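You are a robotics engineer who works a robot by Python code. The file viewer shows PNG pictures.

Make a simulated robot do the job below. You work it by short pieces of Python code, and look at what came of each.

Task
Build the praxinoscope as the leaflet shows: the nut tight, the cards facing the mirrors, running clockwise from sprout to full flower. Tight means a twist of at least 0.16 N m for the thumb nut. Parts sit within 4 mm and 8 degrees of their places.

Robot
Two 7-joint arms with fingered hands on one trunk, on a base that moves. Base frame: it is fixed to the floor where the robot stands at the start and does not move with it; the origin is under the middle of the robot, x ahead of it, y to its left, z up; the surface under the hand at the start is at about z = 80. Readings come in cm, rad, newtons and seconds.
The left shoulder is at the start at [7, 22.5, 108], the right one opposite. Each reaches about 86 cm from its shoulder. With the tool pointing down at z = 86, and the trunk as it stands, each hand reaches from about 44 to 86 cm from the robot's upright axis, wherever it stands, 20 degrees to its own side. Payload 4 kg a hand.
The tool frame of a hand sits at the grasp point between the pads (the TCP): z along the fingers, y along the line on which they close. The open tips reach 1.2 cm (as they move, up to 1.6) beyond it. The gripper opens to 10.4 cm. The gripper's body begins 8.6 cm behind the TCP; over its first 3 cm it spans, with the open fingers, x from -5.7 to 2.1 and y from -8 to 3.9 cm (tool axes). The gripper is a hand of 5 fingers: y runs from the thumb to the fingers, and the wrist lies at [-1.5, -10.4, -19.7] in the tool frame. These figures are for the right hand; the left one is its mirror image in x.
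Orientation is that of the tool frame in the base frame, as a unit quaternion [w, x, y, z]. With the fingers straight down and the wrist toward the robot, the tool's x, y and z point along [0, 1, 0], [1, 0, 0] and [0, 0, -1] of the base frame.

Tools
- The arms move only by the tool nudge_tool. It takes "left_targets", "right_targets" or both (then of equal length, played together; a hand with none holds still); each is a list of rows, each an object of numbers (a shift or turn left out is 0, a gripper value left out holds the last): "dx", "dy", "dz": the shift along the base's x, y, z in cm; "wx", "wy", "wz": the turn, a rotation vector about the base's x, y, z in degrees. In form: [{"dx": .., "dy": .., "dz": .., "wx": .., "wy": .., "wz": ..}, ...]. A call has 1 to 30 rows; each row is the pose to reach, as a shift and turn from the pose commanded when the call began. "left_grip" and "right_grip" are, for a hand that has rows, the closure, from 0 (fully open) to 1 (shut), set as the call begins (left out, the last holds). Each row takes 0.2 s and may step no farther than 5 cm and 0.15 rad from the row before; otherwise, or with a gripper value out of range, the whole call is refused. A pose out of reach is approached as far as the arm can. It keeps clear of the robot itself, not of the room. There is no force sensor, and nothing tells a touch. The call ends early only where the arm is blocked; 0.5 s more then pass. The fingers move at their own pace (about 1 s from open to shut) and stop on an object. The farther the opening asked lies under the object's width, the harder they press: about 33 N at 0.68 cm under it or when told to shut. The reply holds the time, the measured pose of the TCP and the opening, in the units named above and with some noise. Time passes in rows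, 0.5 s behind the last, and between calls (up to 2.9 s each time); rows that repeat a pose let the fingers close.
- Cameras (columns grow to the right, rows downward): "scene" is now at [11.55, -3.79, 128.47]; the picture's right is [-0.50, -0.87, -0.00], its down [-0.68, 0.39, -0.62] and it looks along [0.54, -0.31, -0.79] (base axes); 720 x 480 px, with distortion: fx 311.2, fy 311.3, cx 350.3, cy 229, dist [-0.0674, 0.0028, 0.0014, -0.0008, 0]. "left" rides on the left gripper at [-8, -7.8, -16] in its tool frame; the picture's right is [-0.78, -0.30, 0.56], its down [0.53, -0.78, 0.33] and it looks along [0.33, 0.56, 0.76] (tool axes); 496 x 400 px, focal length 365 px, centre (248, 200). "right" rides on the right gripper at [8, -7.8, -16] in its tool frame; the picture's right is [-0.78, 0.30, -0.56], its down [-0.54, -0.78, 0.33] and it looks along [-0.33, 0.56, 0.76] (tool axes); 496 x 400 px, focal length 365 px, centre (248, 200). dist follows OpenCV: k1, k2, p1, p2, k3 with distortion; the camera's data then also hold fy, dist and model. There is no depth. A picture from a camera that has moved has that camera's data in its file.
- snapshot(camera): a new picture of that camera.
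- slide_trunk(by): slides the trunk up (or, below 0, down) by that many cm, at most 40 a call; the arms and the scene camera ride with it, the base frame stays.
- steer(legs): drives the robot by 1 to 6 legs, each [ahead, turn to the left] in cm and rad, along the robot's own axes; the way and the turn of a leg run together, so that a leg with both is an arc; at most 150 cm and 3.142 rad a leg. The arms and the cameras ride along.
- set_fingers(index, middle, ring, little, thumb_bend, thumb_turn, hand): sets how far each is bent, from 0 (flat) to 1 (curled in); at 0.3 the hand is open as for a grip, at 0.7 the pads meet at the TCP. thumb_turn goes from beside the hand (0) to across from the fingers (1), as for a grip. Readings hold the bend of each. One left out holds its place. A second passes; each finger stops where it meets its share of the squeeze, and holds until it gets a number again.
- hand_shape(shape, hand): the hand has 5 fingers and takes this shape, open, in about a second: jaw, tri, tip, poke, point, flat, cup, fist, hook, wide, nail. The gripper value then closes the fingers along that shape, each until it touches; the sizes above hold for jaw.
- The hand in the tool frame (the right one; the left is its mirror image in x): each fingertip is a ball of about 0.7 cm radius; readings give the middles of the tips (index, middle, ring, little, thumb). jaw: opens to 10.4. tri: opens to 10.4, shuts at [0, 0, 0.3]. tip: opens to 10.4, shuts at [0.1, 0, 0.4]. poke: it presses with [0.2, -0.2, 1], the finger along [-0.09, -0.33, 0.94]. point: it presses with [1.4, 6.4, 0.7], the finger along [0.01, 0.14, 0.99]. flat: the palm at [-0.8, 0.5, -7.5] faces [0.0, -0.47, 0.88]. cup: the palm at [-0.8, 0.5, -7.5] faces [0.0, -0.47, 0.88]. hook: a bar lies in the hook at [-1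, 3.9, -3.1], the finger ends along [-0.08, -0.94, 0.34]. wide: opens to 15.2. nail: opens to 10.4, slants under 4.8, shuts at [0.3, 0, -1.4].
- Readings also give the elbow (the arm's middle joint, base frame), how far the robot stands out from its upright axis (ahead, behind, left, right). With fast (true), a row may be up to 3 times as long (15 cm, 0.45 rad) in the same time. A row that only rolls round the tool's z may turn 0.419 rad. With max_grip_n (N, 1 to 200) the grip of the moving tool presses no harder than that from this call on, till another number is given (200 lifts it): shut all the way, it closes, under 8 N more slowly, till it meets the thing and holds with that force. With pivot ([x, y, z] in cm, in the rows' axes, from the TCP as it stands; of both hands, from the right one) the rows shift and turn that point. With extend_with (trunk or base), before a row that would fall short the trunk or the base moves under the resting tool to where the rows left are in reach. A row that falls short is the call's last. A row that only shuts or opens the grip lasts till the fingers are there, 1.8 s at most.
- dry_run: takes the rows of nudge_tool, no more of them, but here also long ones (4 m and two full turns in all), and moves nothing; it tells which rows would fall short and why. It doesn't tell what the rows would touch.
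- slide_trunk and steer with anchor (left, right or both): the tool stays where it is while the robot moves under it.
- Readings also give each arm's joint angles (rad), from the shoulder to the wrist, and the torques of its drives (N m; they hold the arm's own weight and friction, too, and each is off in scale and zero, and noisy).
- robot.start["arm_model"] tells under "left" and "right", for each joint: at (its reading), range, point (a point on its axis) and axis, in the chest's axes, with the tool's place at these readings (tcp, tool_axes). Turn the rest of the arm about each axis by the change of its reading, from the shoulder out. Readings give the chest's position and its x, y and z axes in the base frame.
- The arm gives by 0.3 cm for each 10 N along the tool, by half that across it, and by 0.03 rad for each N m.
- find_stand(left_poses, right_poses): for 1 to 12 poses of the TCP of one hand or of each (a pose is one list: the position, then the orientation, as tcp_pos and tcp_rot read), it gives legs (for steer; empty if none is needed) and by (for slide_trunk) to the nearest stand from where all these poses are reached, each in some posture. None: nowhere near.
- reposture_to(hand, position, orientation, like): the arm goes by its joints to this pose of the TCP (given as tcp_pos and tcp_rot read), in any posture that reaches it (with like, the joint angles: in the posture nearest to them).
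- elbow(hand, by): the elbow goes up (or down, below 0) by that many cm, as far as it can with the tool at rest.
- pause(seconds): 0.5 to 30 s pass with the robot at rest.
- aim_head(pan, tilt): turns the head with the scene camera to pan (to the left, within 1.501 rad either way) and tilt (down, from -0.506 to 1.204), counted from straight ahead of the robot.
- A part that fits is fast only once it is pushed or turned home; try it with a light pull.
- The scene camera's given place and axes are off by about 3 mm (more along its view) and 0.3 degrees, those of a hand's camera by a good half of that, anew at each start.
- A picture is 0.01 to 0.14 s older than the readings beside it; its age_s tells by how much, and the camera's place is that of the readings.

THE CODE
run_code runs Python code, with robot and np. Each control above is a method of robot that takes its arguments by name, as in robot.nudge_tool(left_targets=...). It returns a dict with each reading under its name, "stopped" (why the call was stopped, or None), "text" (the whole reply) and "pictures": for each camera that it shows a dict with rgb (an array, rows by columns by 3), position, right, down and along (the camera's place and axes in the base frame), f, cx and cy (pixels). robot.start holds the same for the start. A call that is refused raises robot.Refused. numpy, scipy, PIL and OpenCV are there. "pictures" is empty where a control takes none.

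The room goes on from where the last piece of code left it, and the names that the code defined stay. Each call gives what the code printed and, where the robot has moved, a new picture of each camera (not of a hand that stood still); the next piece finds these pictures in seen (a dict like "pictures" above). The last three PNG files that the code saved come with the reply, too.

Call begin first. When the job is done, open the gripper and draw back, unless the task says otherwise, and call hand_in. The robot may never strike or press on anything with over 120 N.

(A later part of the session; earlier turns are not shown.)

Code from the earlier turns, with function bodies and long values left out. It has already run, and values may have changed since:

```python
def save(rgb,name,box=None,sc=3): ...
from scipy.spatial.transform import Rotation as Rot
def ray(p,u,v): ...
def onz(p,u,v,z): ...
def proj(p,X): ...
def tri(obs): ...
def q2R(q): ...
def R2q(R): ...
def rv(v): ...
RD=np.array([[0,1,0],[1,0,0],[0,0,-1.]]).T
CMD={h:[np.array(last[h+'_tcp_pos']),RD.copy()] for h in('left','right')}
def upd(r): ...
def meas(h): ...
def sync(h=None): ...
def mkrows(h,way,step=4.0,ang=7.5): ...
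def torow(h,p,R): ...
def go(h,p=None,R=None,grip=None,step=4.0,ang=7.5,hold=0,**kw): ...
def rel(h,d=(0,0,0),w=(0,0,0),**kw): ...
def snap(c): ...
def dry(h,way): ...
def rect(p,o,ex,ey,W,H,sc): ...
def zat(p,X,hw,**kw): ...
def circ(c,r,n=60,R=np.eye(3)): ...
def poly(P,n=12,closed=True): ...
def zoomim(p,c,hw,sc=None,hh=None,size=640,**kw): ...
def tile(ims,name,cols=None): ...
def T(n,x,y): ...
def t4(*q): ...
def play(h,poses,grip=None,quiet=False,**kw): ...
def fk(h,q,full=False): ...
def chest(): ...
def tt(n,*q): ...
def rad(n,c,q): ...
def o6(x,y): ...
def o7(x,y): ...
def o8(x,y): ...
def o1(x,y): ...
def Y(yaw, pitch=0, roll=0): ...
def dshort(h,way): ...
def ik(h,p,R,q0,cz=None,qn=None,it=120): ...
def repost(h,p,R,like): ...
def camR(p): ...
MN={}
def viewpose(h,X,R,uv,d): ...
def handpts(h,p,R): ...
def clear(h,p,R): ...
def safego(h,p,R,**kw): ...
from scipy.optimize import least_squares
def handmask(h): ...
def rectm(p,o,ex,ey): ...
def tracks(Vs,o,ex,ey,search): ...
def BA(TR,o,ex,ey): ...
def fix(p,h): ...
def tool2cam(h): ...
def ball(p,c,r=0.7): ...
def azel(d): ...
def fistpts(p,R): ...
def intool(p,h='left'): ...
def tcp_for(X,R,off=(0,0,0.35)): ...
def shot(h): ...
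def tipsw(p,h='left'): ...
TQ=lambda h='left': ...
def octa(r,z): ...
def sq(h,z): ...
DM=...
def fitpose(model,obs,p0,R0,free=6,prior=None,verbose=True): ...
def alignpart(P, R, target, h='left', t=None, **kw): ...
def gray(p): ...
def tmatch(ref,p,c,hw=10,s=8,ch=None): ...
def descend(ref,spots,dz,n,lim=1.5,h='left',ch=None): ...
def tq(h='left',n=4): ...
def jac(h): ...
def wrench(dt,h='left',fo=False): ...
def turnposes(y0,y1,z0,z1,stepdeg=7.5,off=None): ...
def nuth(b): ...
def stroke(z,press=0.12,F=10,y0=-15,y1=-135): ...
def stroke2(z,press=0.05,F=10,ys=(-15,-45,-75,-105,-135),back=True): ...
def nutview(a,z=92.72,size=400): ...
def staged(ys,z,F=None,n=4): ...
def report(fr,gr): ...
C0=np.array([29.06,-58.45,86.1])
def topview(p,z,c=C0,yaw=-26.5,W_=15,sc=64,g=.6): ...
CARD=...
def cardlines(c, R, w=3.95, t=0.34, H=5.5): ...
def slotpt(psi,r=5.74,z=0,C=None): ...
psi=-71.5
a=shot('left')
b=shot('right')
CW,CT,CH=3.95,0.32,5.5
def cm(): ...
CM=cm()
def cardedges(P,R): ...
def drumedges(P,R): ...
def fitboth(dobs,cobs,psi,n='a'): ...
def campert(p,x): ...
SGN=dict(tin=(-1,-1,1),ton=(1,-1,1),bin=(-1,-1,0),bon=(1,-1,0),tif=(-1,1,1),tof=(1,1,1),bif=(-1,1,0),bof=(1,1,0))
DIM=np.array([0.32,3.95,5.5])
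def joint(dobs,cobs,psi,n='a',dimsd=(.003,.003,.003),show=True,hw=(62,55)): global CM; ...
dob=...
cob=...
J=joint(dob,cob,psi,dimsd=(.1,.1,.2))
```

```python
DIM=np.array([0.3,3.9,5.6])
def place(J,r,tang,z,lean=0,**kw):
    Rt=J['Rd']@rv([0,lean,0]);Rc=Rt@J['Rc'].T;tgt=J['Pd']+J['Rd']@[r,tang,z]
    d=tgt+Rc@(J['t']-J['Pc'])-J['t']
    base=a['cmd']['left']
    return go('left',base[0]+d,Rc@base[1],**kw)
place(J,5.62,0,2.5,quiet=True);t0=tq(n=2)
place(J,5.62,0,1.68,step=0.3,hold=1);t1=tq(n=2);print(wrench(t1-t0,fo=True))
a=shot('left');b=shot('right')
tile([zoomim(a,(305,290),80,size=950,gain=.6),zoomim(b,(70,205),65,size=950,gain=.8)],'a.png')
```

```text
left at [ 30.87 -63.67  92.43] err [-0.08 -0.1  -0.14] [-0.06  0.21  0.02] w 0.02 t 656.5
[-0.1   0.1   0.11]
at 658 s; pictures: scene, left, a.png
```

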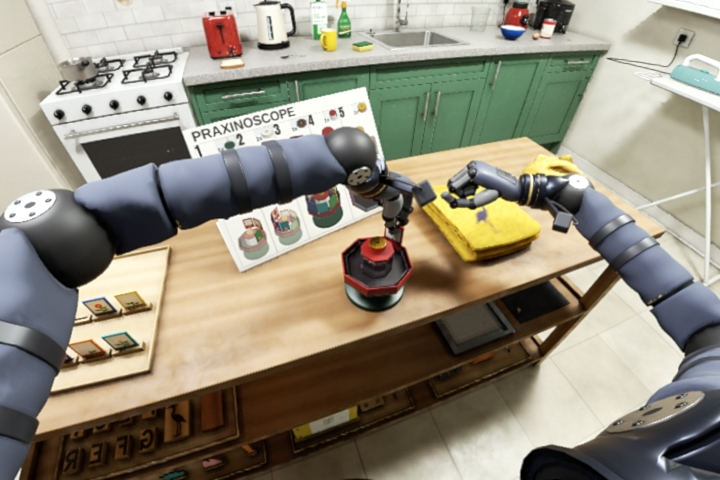

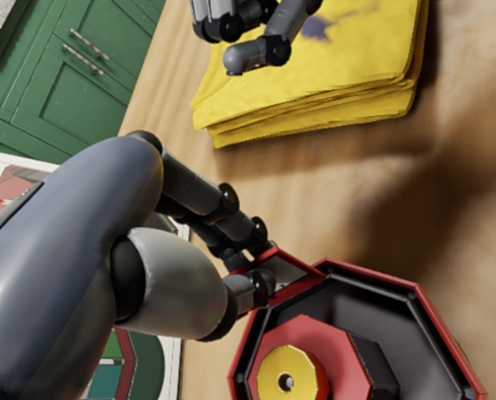

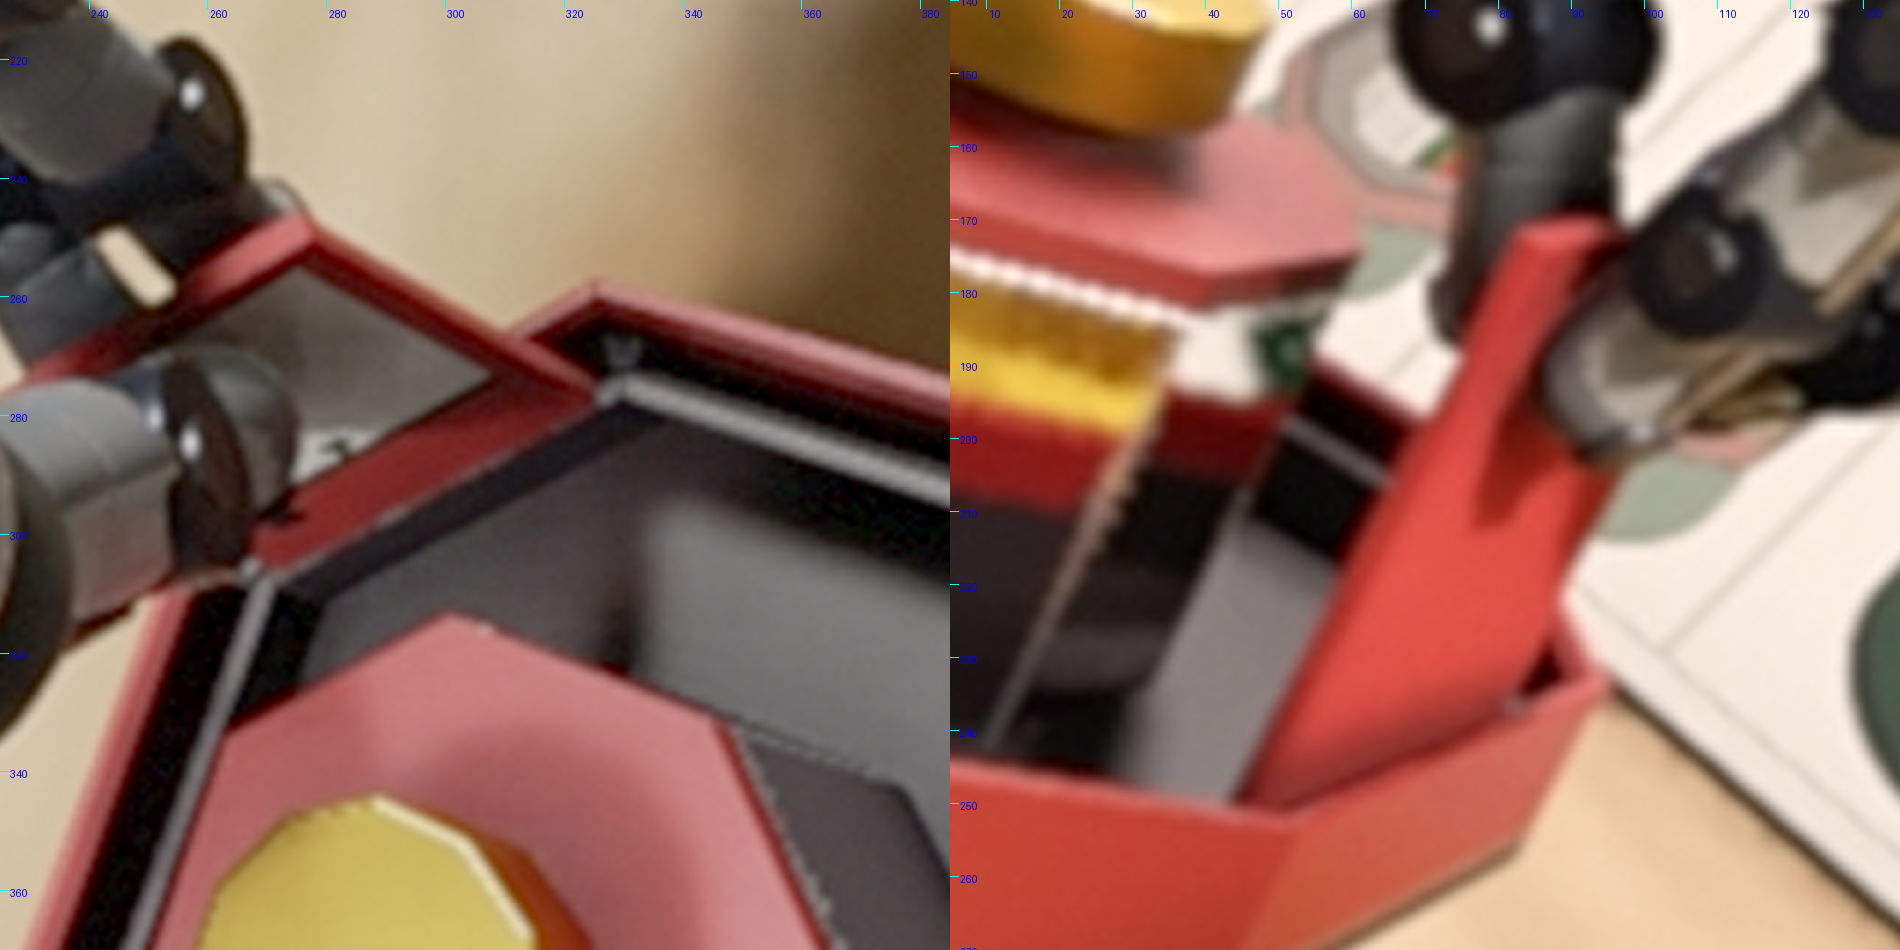

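```python
import inspect
print(CMD, meas('left'))
print(J)
print({k:np.round(v,2) for k,v in CARD.items()})
```

```text
{'left': [array([ 30.95, -63.57,  92.57]), array([[ 0.94,  0.34,  0.01],
       [ 0.34, -0.94, -0.05],
       [-0.01,  0.05, -1.  ]])], 'right': [array([ 30.47, -75.02,  93.87]), array([[-0.63,  0.59,  0.51],
       [ 0.77,  0.37,  0.52],
       [ 0.12,  0.72, -0.68]])]} (array([ 30.88, -63.66,  92.44]), array([[ 0.94,  0.34,  0.  ],
       [ 0.34, -0.94, -0.05],
       [-0.02,  0.05, -1.  ]]))
{'Pd': array([ 28.97, -58.42,  86.11]), 'Rd': array([[ 0.35,  0.94,  0.  ],
       [-0.94,  0.35, -0.  ],
       [-0.  ,  0.  ,  1.  ]]), 'Pc': array([ 30.88, -63.9 ,  88.73]), 'Rc': array([[ 0.32,  0.95,  0.01],
       [-0.95,  0.32, -0.05],
       [-0.05,  0.01,  1.  ]]), 'psi': np.float64(-69.65228153921399), 't': array([ 30.92, -64.25,  93.61]), 'dm': array([0.28, 3.91, 5.64]), 'cams': {'left': {'position': array([ 20.91, -59.61, 109.35]), 'right': array([-0.83,  0.04, -0.56]), 'down': array([ 0.26,  0.91, -0.33]), 'along': array([ 0.49, -0.42, -0.76]), 'f': 365.4, 'cx': 248.0, 'cy': 200.0, 'age_s': 0.036, 'rgb': array([[[ 29,  38,  26],
        [ 30,  40,  27],
        [ 31,  41,  28],
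        ...,
        [172, 154, 126],
        [171, 155, 127],
        [169, 153, 126]],

       [[ 29,  39,  27],
        [ 31,  40,  28],
        [ 31,  40,  28],
        ...,
        [173, 155, 127],
        [172, 155, 127],
        [170, 154, 126]],

       [[ 30,  40,  27],
        [ 31,  40,  28],
        [ 29,  37,  26],
        ...,
        [172, 154, 127],
        [173, 155, 128],
        [172, 155, 128]],

       ...,

       [[  9,  11,   8],
        [  7,  10,   7],
        [  8,  10,   9],
        ...,
        [140, 106,  77],
        [138, 108,  78],
        [136, 106,  77]],

       [[  8,  10,   8],
        [  7,   9,   8],
        [  9,  10,  10],
        ...,
        [142, 109,  80],
        [140, 110,  80],
        [139, 109,  79]],

       [[  8,  11,   9],
        [  8,  10,   9],
        [  7,   8,   8],
        ...,
        [142, 109,  79],
        [141, 111,  80],
        [139, 110,  79]]], shape=(400, 496, 3), dtype=uint8), 'h': 'left', 'tcp': {'left': (array([ 30.88, -64.19,  93.56]), array([[ 0.95,  0.32, -0.  ],
       [ 0.32, -0.95,  0.  ],
       [-0.  , -0.  , -1.  ]])), 'right': (array([ 30.55, -75.09,  94.02]), array([[-0.63,  0.59,  0.51],
       [ 0.77,  0.37,  0.52],
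       [ 0.12,  0.72, -0.68]]))}, 'cmd': {'left': (array([ 30.93, -64.05,  93.5 ]), array([[ 0.95,  0.32,  0.  ],
       [ 0.32, -0.95,  0.  ],
       [ 0.  ,  0.  , -1.  ]])), 'right': (array([ 30.47, -75.02,  93.87]), array([[-0.63,  0.59,  0.51],
       [ 0.77,  0.37,  0.52],
       [ 0.12,  0.72, -0.68]]))}, 'q': {'left': array([ 1.67, -0.14, -1.59,  1.24,  1.41, -0.98,  0.45]), 'right': array([ 0.18,  1.13, -0.06,  1.58,  2.46, -0.94, -1.19])}, 'chest': (array([-13.37, -28.94, 110.05]), array([[ 0.97,  0.24,  0.  ],
       [-0.24,  0.97, -0.  ],
       [-0.  ,  0.  ,  1.  ]])), 'tips': {'left': array([[-0.9 ,  0.46,  0.4 ],
       [ 0.88,  0.51,  0.44],
       [ 2.5 , -0.39, -6.61],
       [ 3.64, -0.65, -7.06],
       [ 0.01, -0.81,  0.33]]), 'right': array([[ 0.63, -0.39, -5.79],
       [-1.01, -0.64, -5.75],
       [-2.5 , -1.01, -6.19],
       [-3.69, -1.07, -6.66],
       [ 1.92,  1.81, -1.97]])}, 'fixed': True}, 'right': {'position': array([ 12.68, -80.25, 100.37]), 'right': array([ 0.38, -0.78,  0.5 ]), 'down': array([ 0.05, -0.53, -0.85]), 'along': array([ 0.92,  0.35, -0.16]), 'f': 365.4, 'cx': 248.0, 'cy': 200.0, 'age_s': 0.032, 'rgb': array([[[183, 182, 181],
        [183, 182, 181],
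        [185, 183, 183],
        ...,
        [134, 149, 130],
        [133, 148, 129],
        [134, 149, 129]],

       [[189, 187, 187],
        [187, 186, 185],
        [184, 182, 182],
        ...,
        [138, 151, 132],
        [135, 148, 129],
        [135, 148, 129]],

       [[191, 189, 188],
        [190, 188, 188],
        [185, 183, 183],
        ...,
        [139, 151, 133],
        [139, 151, 133],
        [134, 147, 128]],

       ...,

       [[ 65,  36,  15],
        [ 64,  36,  14],
        [ 64,  35,  14],
        ...,
        [ 23,  15,  12],
        [ 24,  17,  13],
        [ 25,  19,  14]],

       [[ 64,  35,  13],
        [ 64,  35,  13],
        [ 65,  35,  14],
        ...,
        [ 23,  15,  11],
        [ 23,  15,  11],
        [ 24,  16,  12]],

       [[ 65,  36,  14],
        [ 65,  36,  13],
        [ 65,  36,  14],
        ...,
        [ 22,  13,   9],
        [ 22,  13,  10],
        [ 21,  13,   9]]], shape=(400, 496, 3), dtype=uint8), 'h': 'right', 'tcp': {'left': (array([ 30.84, -64.18,  93.6 ]), array([[ 0.95,  0.32, -0.  ],
       [ 0.32, -0.95,  0.  ],
       [ 0.  , -0.  , -1.  ]])), 'right': (array([ 30.57, -75.07,  93.93]), array([[-0.63,  0.59,  0.51],
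       [ 0.77,  0.37,  0.52],
       [ 0.12,  0.72, -0.69]]))}, 'cmd': {'left': (array([ 30.93, -64.05,  93.5 ]), array([[ 0.95,  0.32,  0.  ],
       [ 0.32, -0.95,  0.  ],
       [ 0.  ,  0.  , -1.  ]])), 'right': (array([ 30.47, -75.02,  93.87]), array([[-0.63,  0.59,  0.51],
       [ 0.77,  0.37,  0.52],
       [ 0.12,  0.72, -0.68]]))}, 'q': {'left': array([ 1.67, -0.14, -1.59,  1.24,  1.41, -0.98,  0.45]), 'right': array([ 0.18,  1.13, -0.06,  1.58,  2.46, -0.94, -1.19])}, 'chest': (array([-13.37, -28.94, 110.05]), array([[ 0.97,  0.24,  0.  ],
       [-0.24,  0.97, -0.  ],
       [-0.  ,  0.  ,  1.  ]])), 'tips': {'left': array([[-0.9 ,  0.46,  0.4 ],
       [ 0.88,  0.51,  0.44],
       [ 2.5 , -0.39, -6.61],
       [ 3.64, -0.65, -7.06],
       [ 0.01, -0.81,  0.33]]), 'right': array([[ 0.63, -0.39, -5.79],
       [-1.01, -0.64, -5.75],
       [-2.5 , -1.01, -6.19],
       [-3.69, -1.07, -6.66],
       [ 1.92,  1.81, -1.97]])}, 'fixed': True}}}
{'red': array([50.  , -4.91, 86.37]), 'orange': array([40.41, -8.1 , 86.37]), 'yellow': array([ 47.12, -15.66,  86.37]), 'green': array([43.29,  2.64, 86.37]), 'teal': array([ 38.97, -13.48,  86.37]), 'blue': array([ 48.56, -10.29,  86.37]), 'purple': array([41.85, -2.72, 86.37]), 'pink': array([51.44,  0.45, 86.37])}
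at 658 s; pictures: none, as the robot has not moved
```

```python
a=shot('left');b=shot('right');s=shot('scene')
X=slotpt(-69.7,5.72,87.6)
tile([zat(a,X,60,gain=1.3),zat(b,X,60,gain=1.5)],'a.png',2)
from PIL import Image
tile([zoomim(a,(248,200),248,hh=200,sc=1.5),zoomim(b,(248,200),248,hh=200,sc=1.5)],'c.png',2)
```

```text
at 658 s; pictures: a.png, c.png
```

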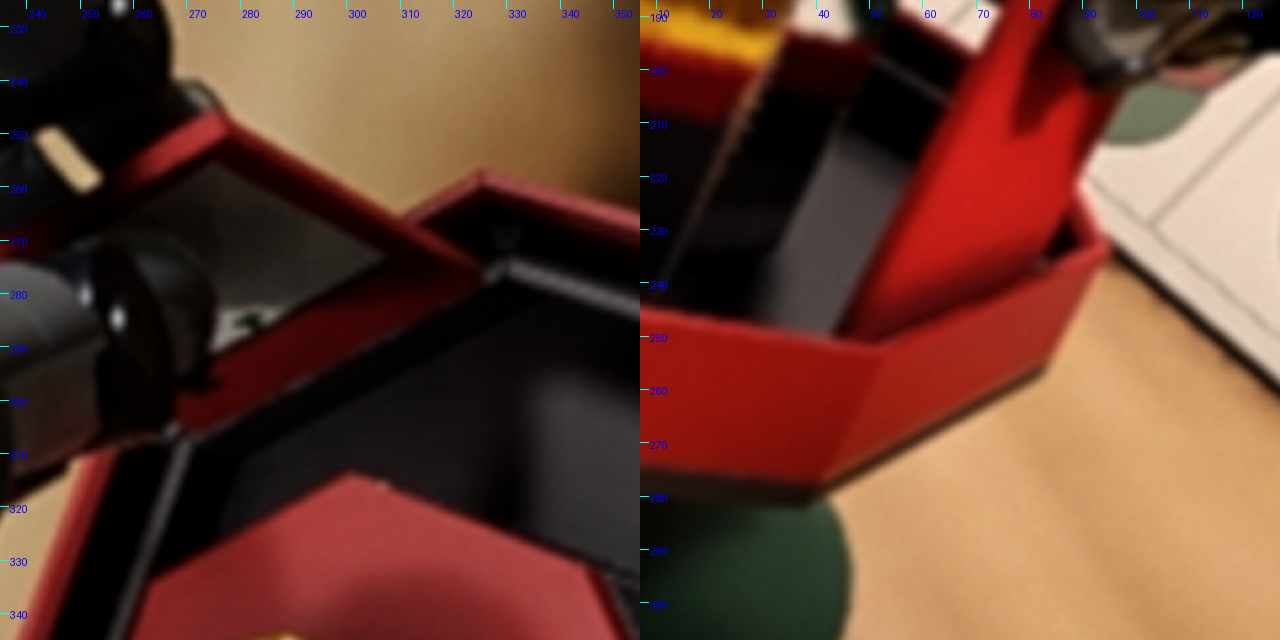

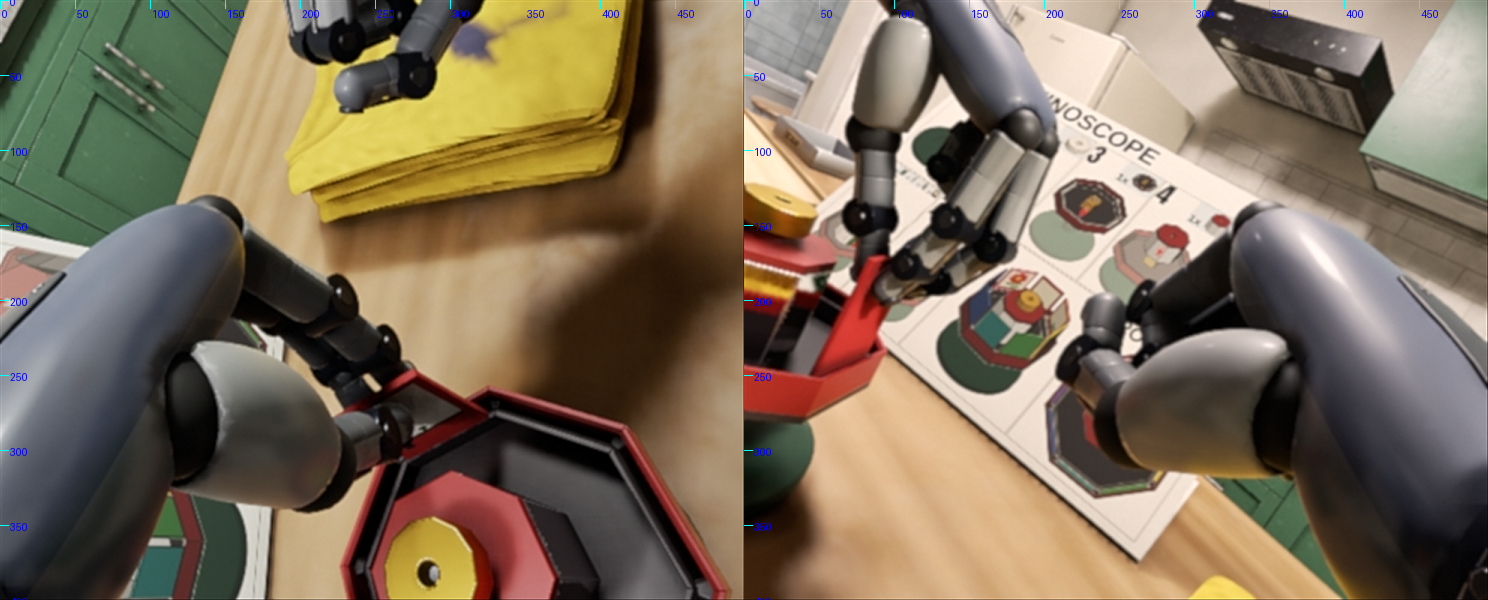

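```python
nrm=rv([0,0,-69.7])@[1,0,0];tng=rv([0,0,-69.7])@[0,1,0]
a0=a
rel('left',nrm*0.15,quiet=True);print(meas('left')[0]-CMD['left'][0])
a=shot('left');b=shot('right')
print(tmatch(a0,a,(276,250)),tmatch(a0,a,(305,273),hw=6,s=4),tmatch(a0,a,(326,260)))
tile([zoomim(a0,(300,285),45,gain=.55),zoomim(a,(300,285),45,gain=.55),zoomim(b,(70,235),35,gain=.8)],'a.png',3)
print(wrench(tq()-t0,fo=True))
```

```text
[ 0.02  0.03 -0.04]
(array([ 0., -0.]), 0.9997472763061523) (array([0.02, 0.  ]), 0.9943668842315674) (array([0.82, 2.45]), 0.9889985918998718)
[-0.09  0.19  0.13]
at 660 s; pictures: scene, a.png
```

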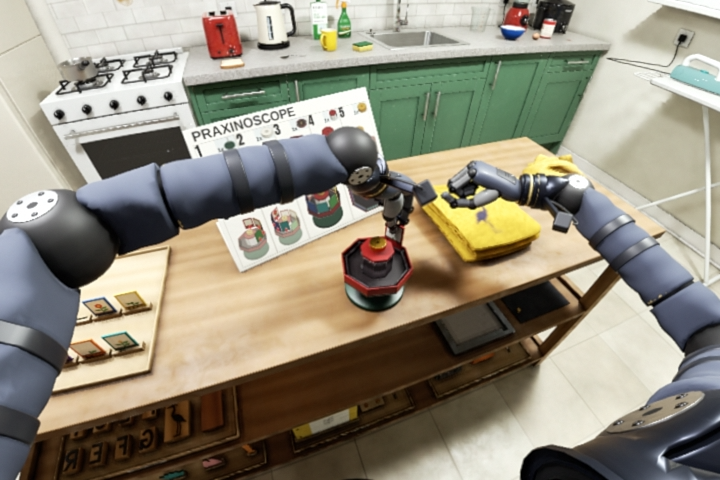

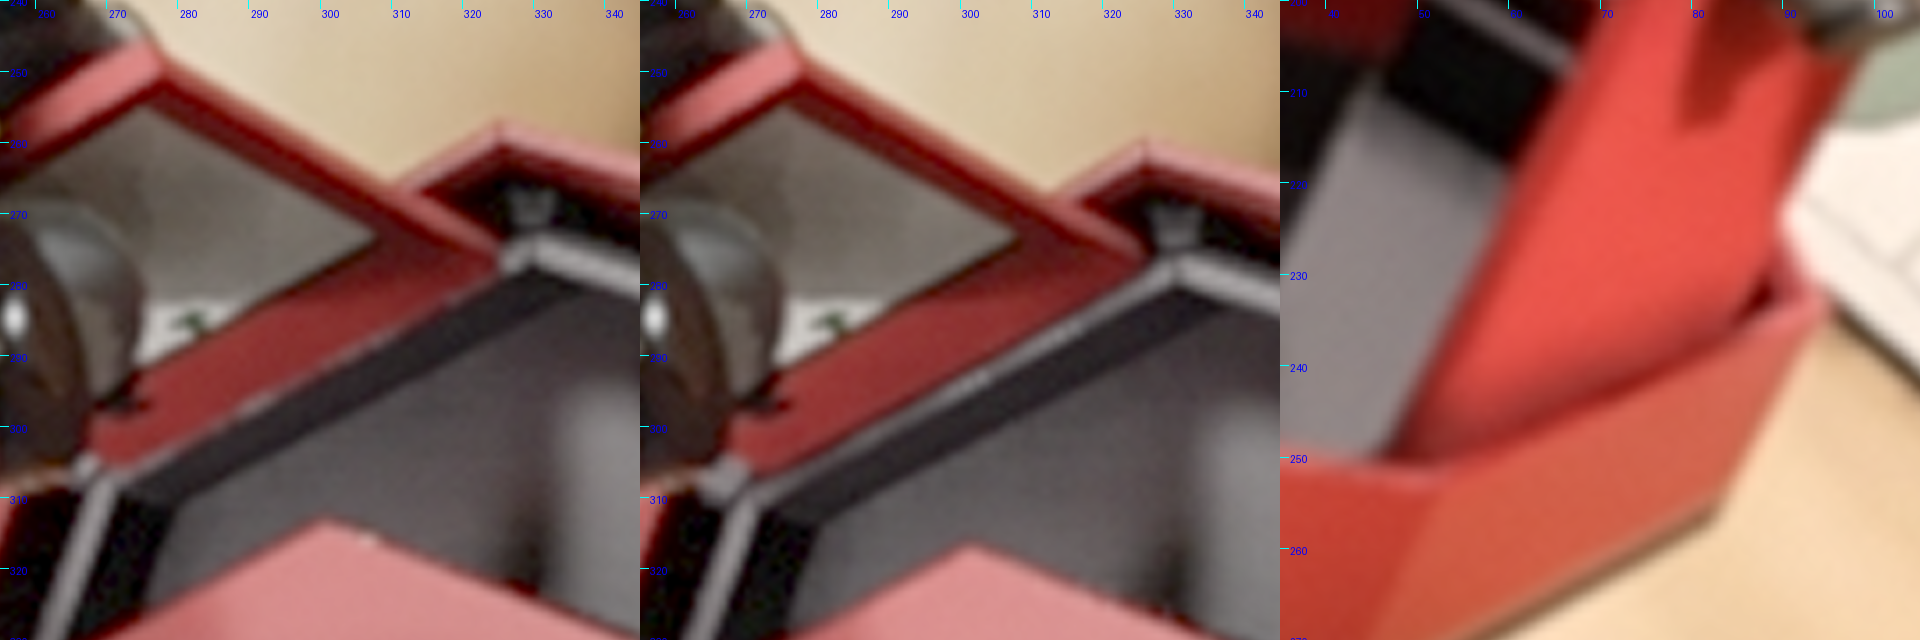

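```python
a1=a
rel('left',nrm*0.13,quiet=True);print(meas('left')[0]-CMD['left'][0])
a=shot('left');b=shot('right')
print(tmatch(a0,a,(276,250)),tmatch(a0,a,(305,273),hw=6,s=4),tmatch(a0,a,(326,260)))
tile([zoomim(a1,(300,285),45,gain=.55),zoomim(a,(300,285),45,gain=.55),zoomim(b,(70,235),35,gain=.8)],'a.png',3)
print(wrench(tq()-t0,fo=True))
```

```text
[ 0.09 -0.   -0.04]
(array([ 0.02, -0.02]), 0.9997014403343201) (array([ 0.05, -0.02]), 0.9928237795829773) (array([2.21, 3.19]), 0.9942238926887512)
[-0.16  0.25  0.32]
at 663 s; pictures: scene, a.png
```

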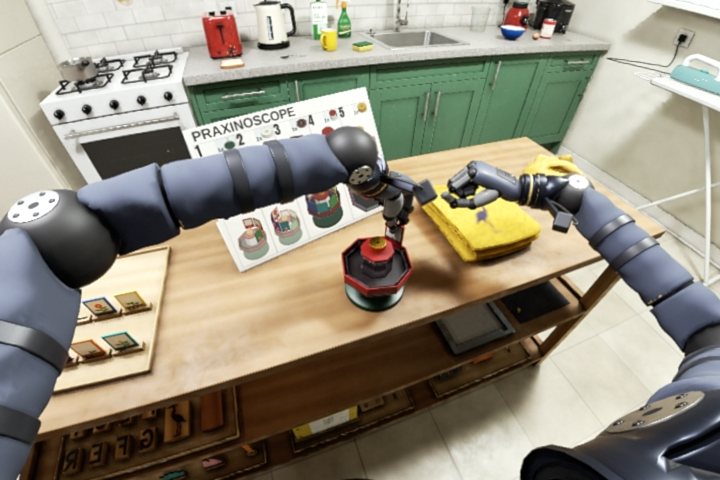

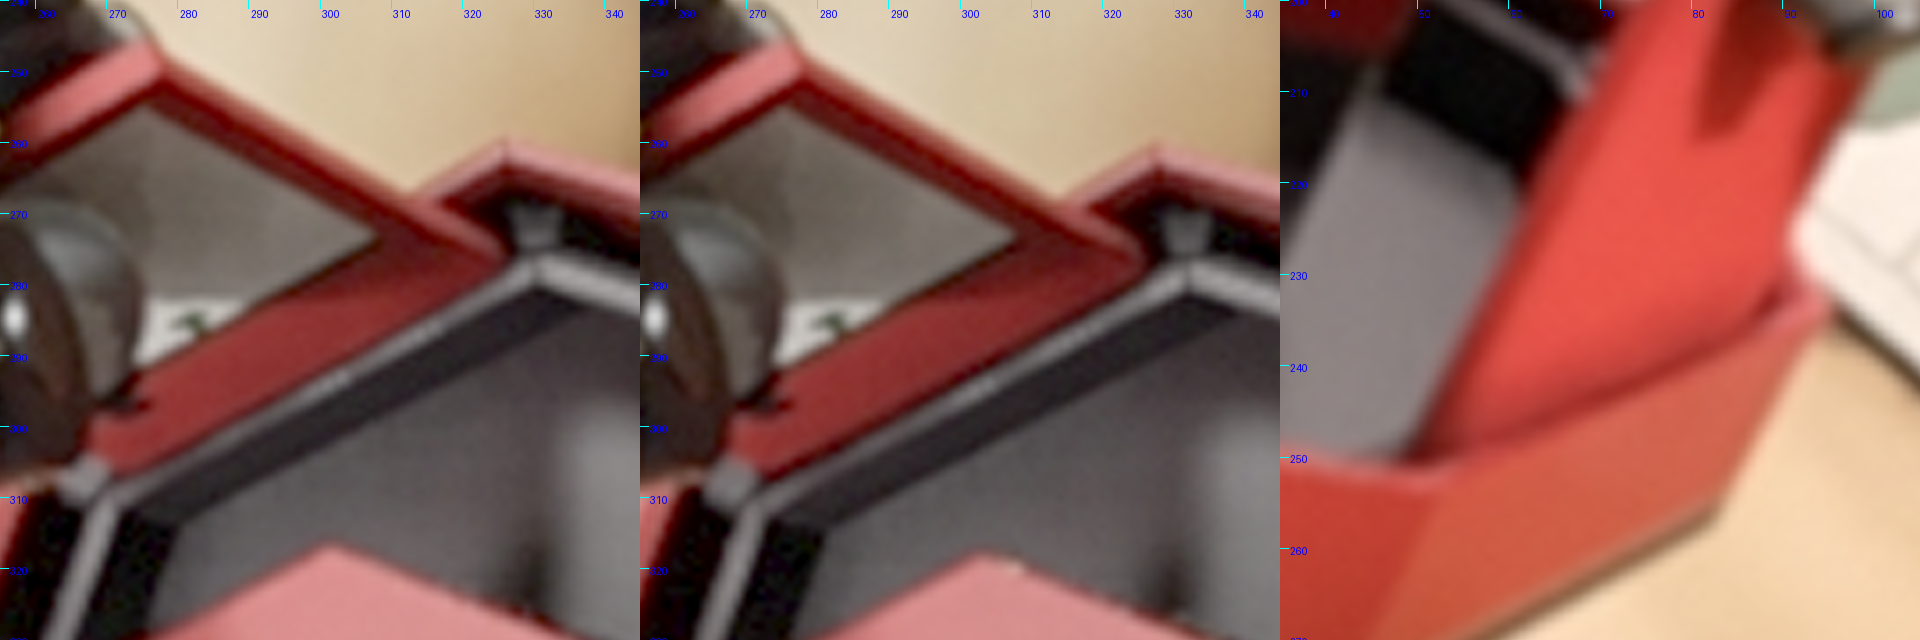

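```python
a2=a
rel('left',-tng*0.05+nrm*0.03,quiet=True)
p=descend(a2,[(276,250),(303,273)],0.2,3,lim=0.8)
a=shot('left');b=shot('right')
tile([zoomim(a2,(300,285),45,gain=.55),zoomim(a,(300,285),45,gain=.55),zoomim(b,(70,235),35,gain=.8)],'a.png',3)
print(wrench(tq()-t0,fo=True))
```

```text
[ 31.1  -63.82  92.37] [0.09 0.06 0.  ] [15.13  2.25  8.04  0.14 -0.45  0.73  0.09] [([-0.0, 0.0], 1.0), ([-0.0, -0.0], 1.0)]
[ 31.09 -63.86  92.17] [0.08 0.02 0.  ] [15.32  1.35  7.92 -0.07 -0.48  0.7   0.1 ] [([-0.0, -0.2], 1.0), ([0.2, -0.1], 0.99)]
[ 31.09 -63.94  92.06] [ 0.08 -0.06  0.09] [14.95  1.49  7.32  0.32 -0.48  0.77  0.16] [([-0.1, -0.3], 0.99), ([0.2, -0.1], 0.99)]
[-0.02  0.3   0.35]
at 667 s; pictures: scene, left, a.png
```

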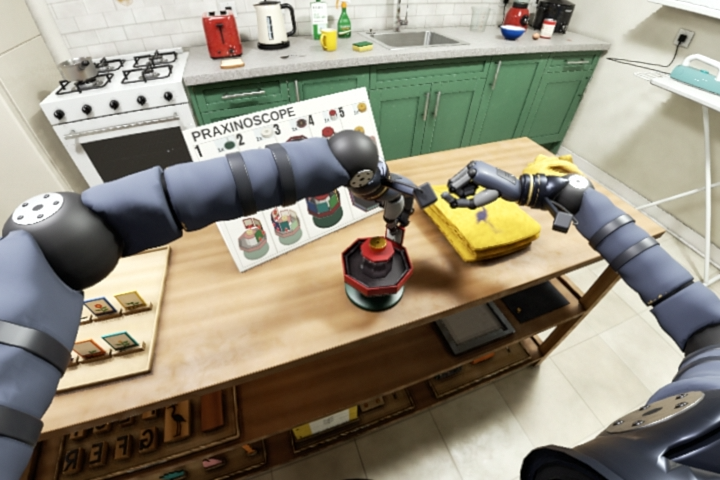

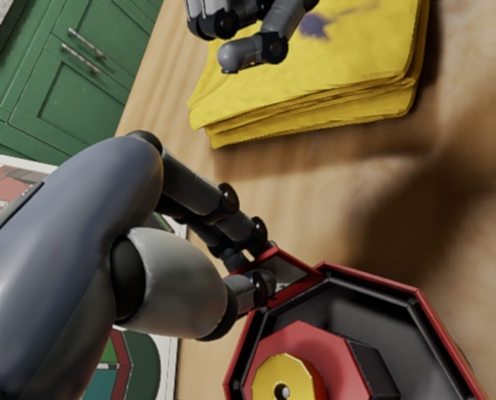

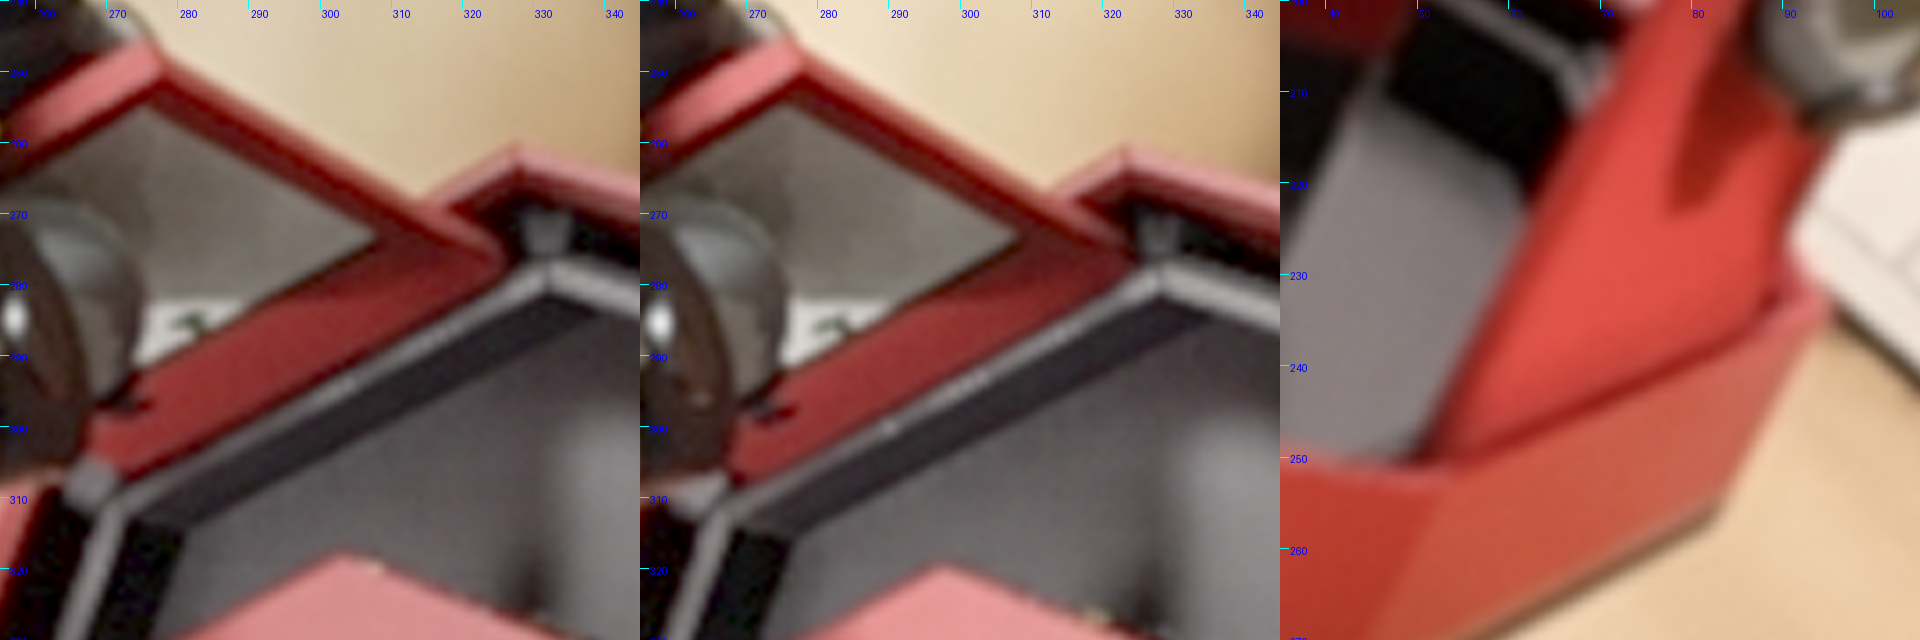

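```python
a3=a
for i in range(4):
    p=descend(a3,[(276,250),(303,273)],0.2,1,lim=0.8)
    F=wrench(tq(n=2)-t0,fo=True);print(F)
    if F[2]>2: break
a=shot('left');b=shot('right')
tile([zoomim(a3,(300,285),45,gain=.55),zoomim(a,(300,285),45,gain=.55),zoomim(b,(70,235),35,gain=.8)],'a.png',3)
```

```text
[ 30.9  -63.99  91.89] [-0.11 -0.11  0.12] [14.86  2.51  7.53  0.45 -0.5   0.68  0.16] [([0.4, 0.6], 0.99), ([-0.8, -0.0], 0.99)]
[-0.27  0.68  0.95]
[ 31.02 -63.86  91.44] [ 0.01  0.02 -0.13] [14.98  1.56  7.5  -0.22 -0.46  0.73  0.11] [([0.4, 0.6], 0.99), ([-1.2, -0.1], 0.94)]
contact
[ 0.29 -0.06  0.01]
[ 30.99 -63.94  91.43] [-0.02 -0.06  0.06] [15.51  1.8   7.77  0.27 -0.39  0.61  0.06] [([-0.0, 0.4], 0.99), ([-1.6, -0.2], 0.89)]
contact
[-0.12  0.09  0.25]
[ 31.12 -63.96  91.22] [ 0.11 -0.08  0.05] [14.65  1.42  7.4  -0.38 -0.41  0.6   0.1 ] [([-0.1, 0.4], 0.99), ([-4.3, -1.8], 0.88)]
contact
[0.07 0.29 1.15]
at 674 s; pictures: scene, left, a.png
```

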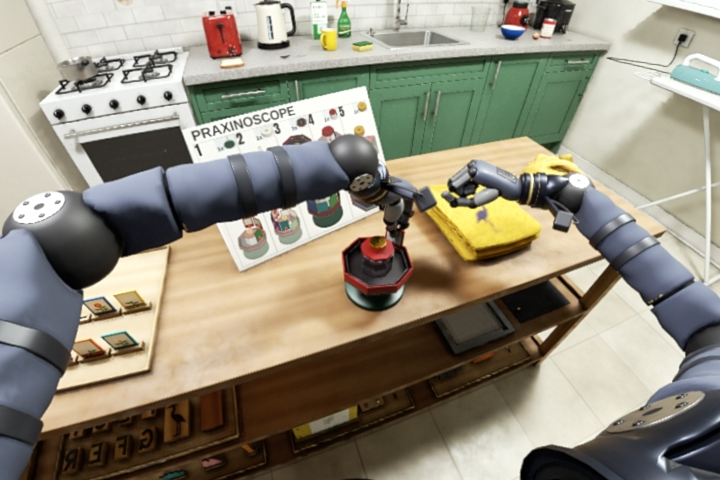

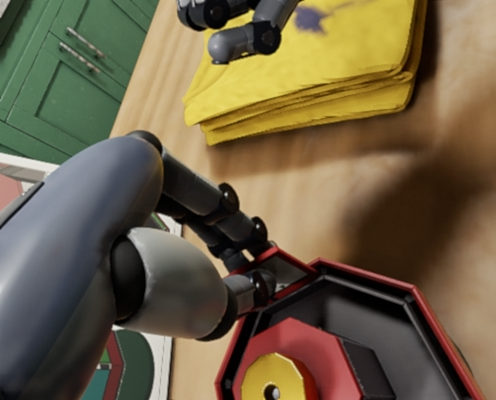

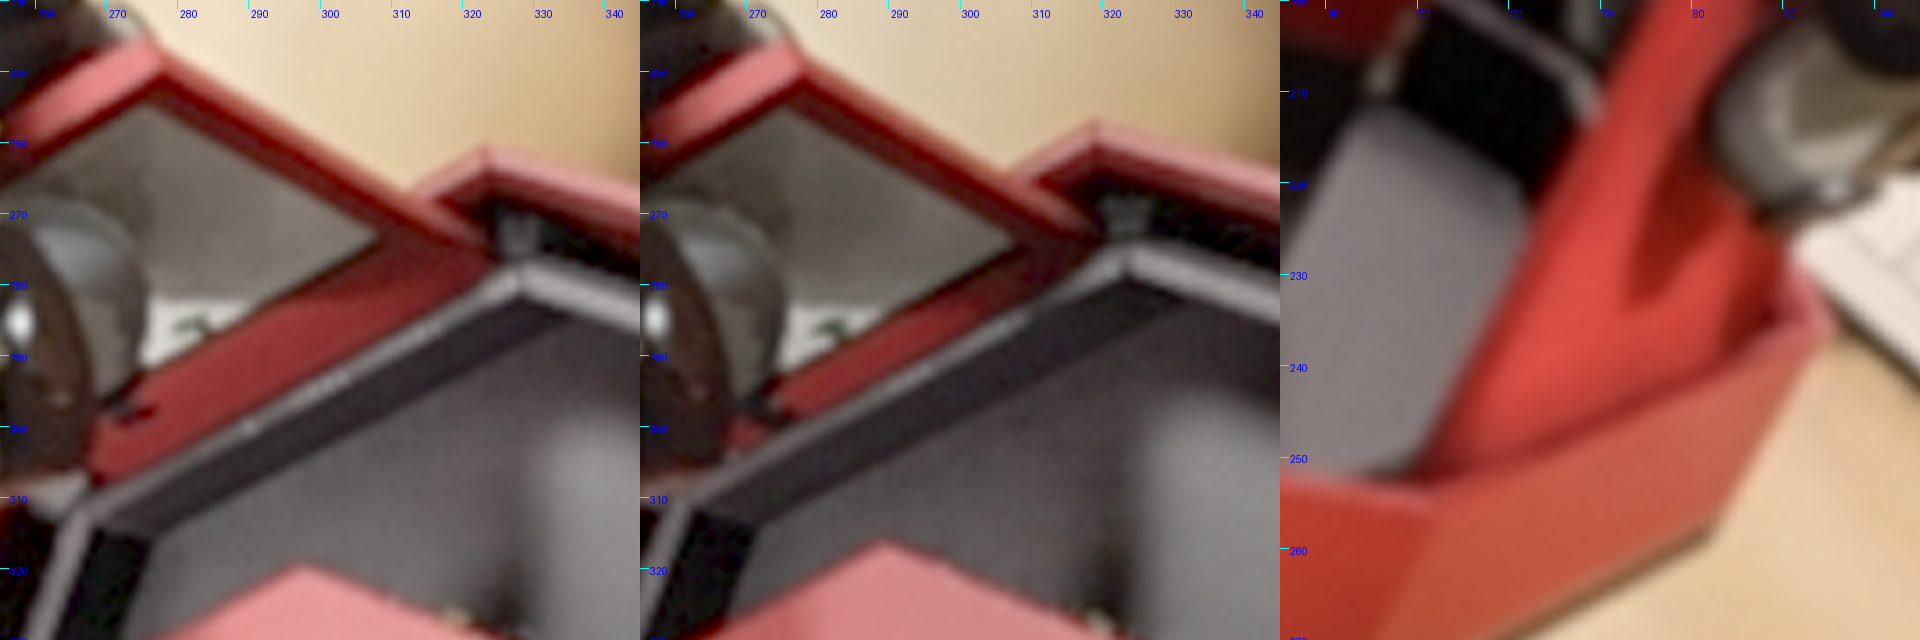

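```python
b4=b;a4=a
rel('left',(0,0,-0.15),quiet=True);a=shot('left');b=shot('right')
print(meas('left')[0],CMD['left'][0],wrench(tq(n=3)-t0,fo=True),tmatch(a4,a,(276,250)),tmatch(a4,a,(322,270),hw=7),tmatch(b4,b,(45,265),hw=14))
a5,b5=a,b
rel('left',(0,0,0.3),quiet=True);a=shot('left');b=shot('right')
print(meas('left')[0],CMD['left'][0],wrench(tq(n=3)-t0,fo=True),tmatch(a4,a,(276,250)),tmatch(a4,a,(322,270),hw=7),tmatch(b4,b,(45,265),hw=14))
tile([zoomim(a5,(300,285),45,gain=.55),zoomim(a,(300,285),45,gain=.55),zoomim(b5,(70,235),60,gain=.8),zoomim(b,(70,235),60,gain=.8)],'a.png',2)
```

```text
[ 31.08 -64.06  91.24] [ 31.01 -63.88  91.02] [0.13 0.51 2.93] (array([-0.26, -0.2 ]), 0.9946651458740234) (array([-0.04,  0.32]), 0.9806108474731445) (array([-0.85,  1.12]), 0.9964281916618347)
[ 31.04 -63.97  91.25] [ 31.01 -63.88  91.32] [0.   0.3  0.41] (array([-0.24, -0.55]), 0.9883015155792236) (array([0.83, 0.7 ]), 0.9668447375297546) (array([ 1.13, -1.81]), 0.9887106418609619)
at 678 s; pictures: scene, a.png
```

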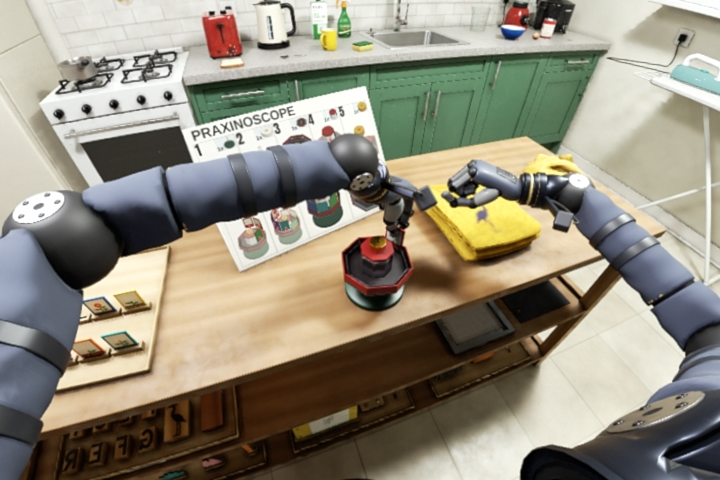

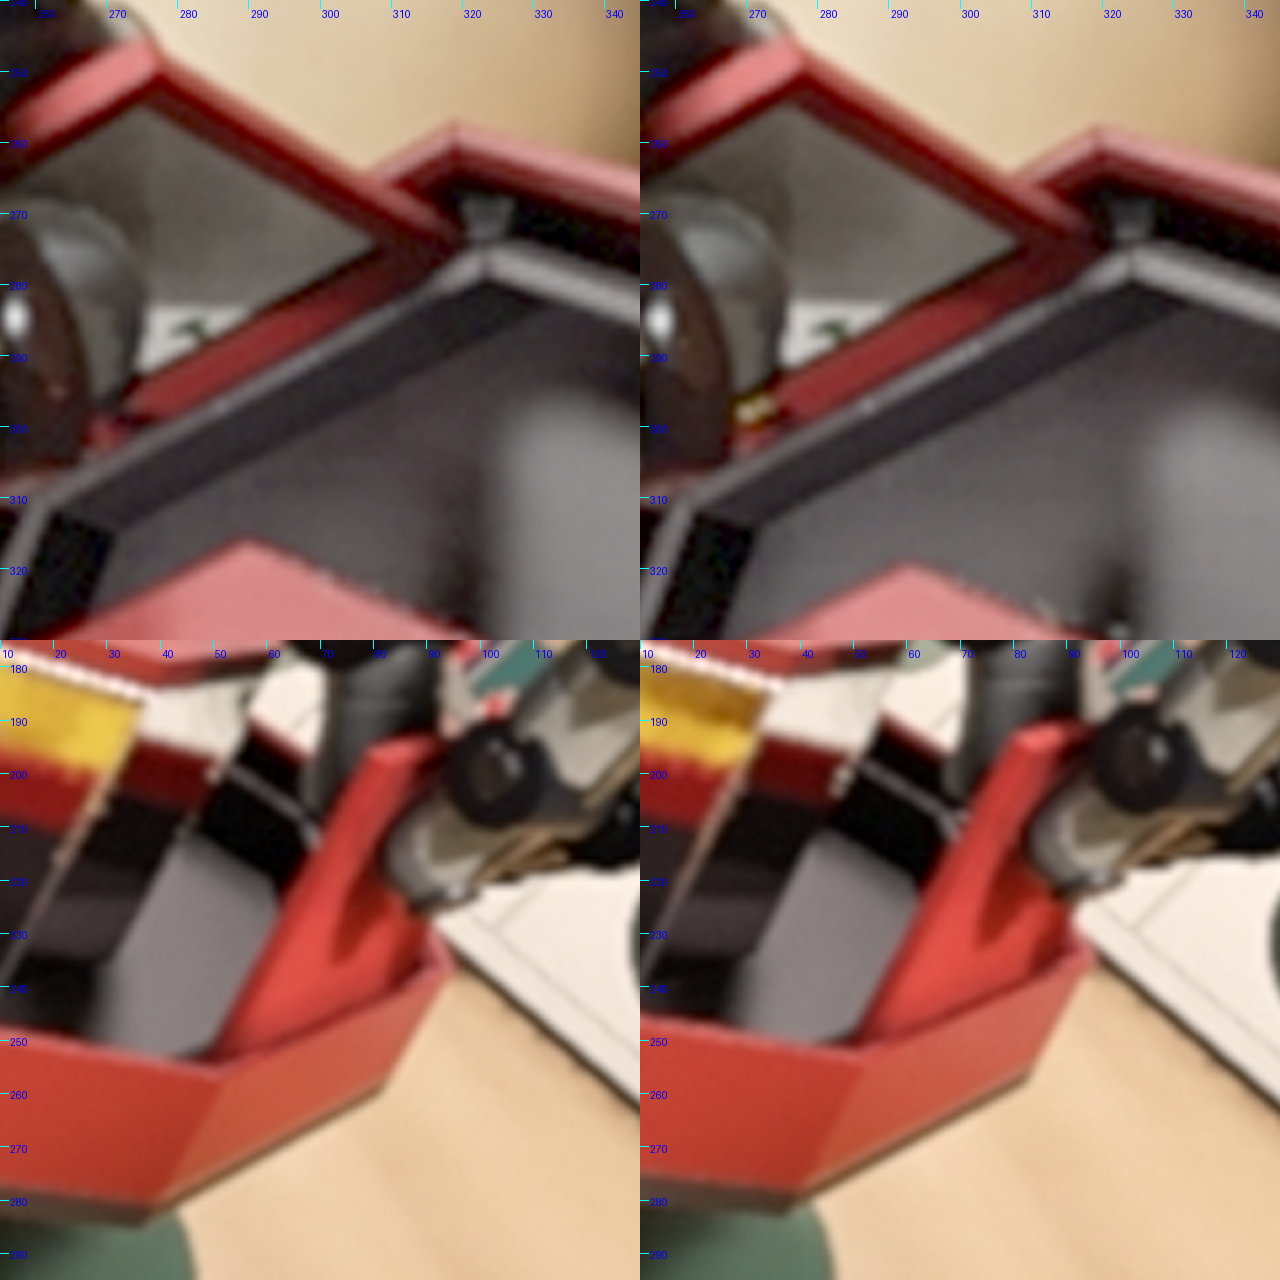

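```python
SEAT=(CMD['left'][0].copy(),CMD['left'][1].copy());aSeat=a
CC=np.array([29.0,-58.43,0])
def arc(deg,step=3,h='left',**kw):
    p,R=CMD[h];n=int(np.ceil(abs(deg)/step))
    ps=[(CC+rv([0,0,deg*(i+1)/n])@(p-CC),rv([0,0,deg*(i+1)/n])@R) for i in range(n)]
    return play(h,ps,None,**kw)
rel('left',(0,0,0.1),quiet=True)
arc(10,step=2)
a=shot('left');b=shot('right')
print(meas('left')[0]-CMD['left'][0],tmatch(aSeat,a,(276,250)),tmatch(aSeat,a,(322,270),hw=7),tmatch(aSeat,a,(415,288),hw=10))
tile([zoomim(aSeat,(330,310),90,gain=.7),zoomim(a,(330,310),90,gain=.7),zoomim(b,(70,235),70,gain=.8)],'a.png',3)
```

```text
left at [ 31.84 -63.54  91.46] err [-0.08 -0.1   0.04] [0.17 0.19 0.12] w 0.02 t 680.1
[-0.08 -0.1   0.04] (array([0.45, 1.15]), 0.9831987023353577) (array([ 0.45, -0.99]), 0.9468692541122437) (array([-0.82,  0.13]), 0.9013946652412415)
at 680 s; pictures: scene, left, a.png
```

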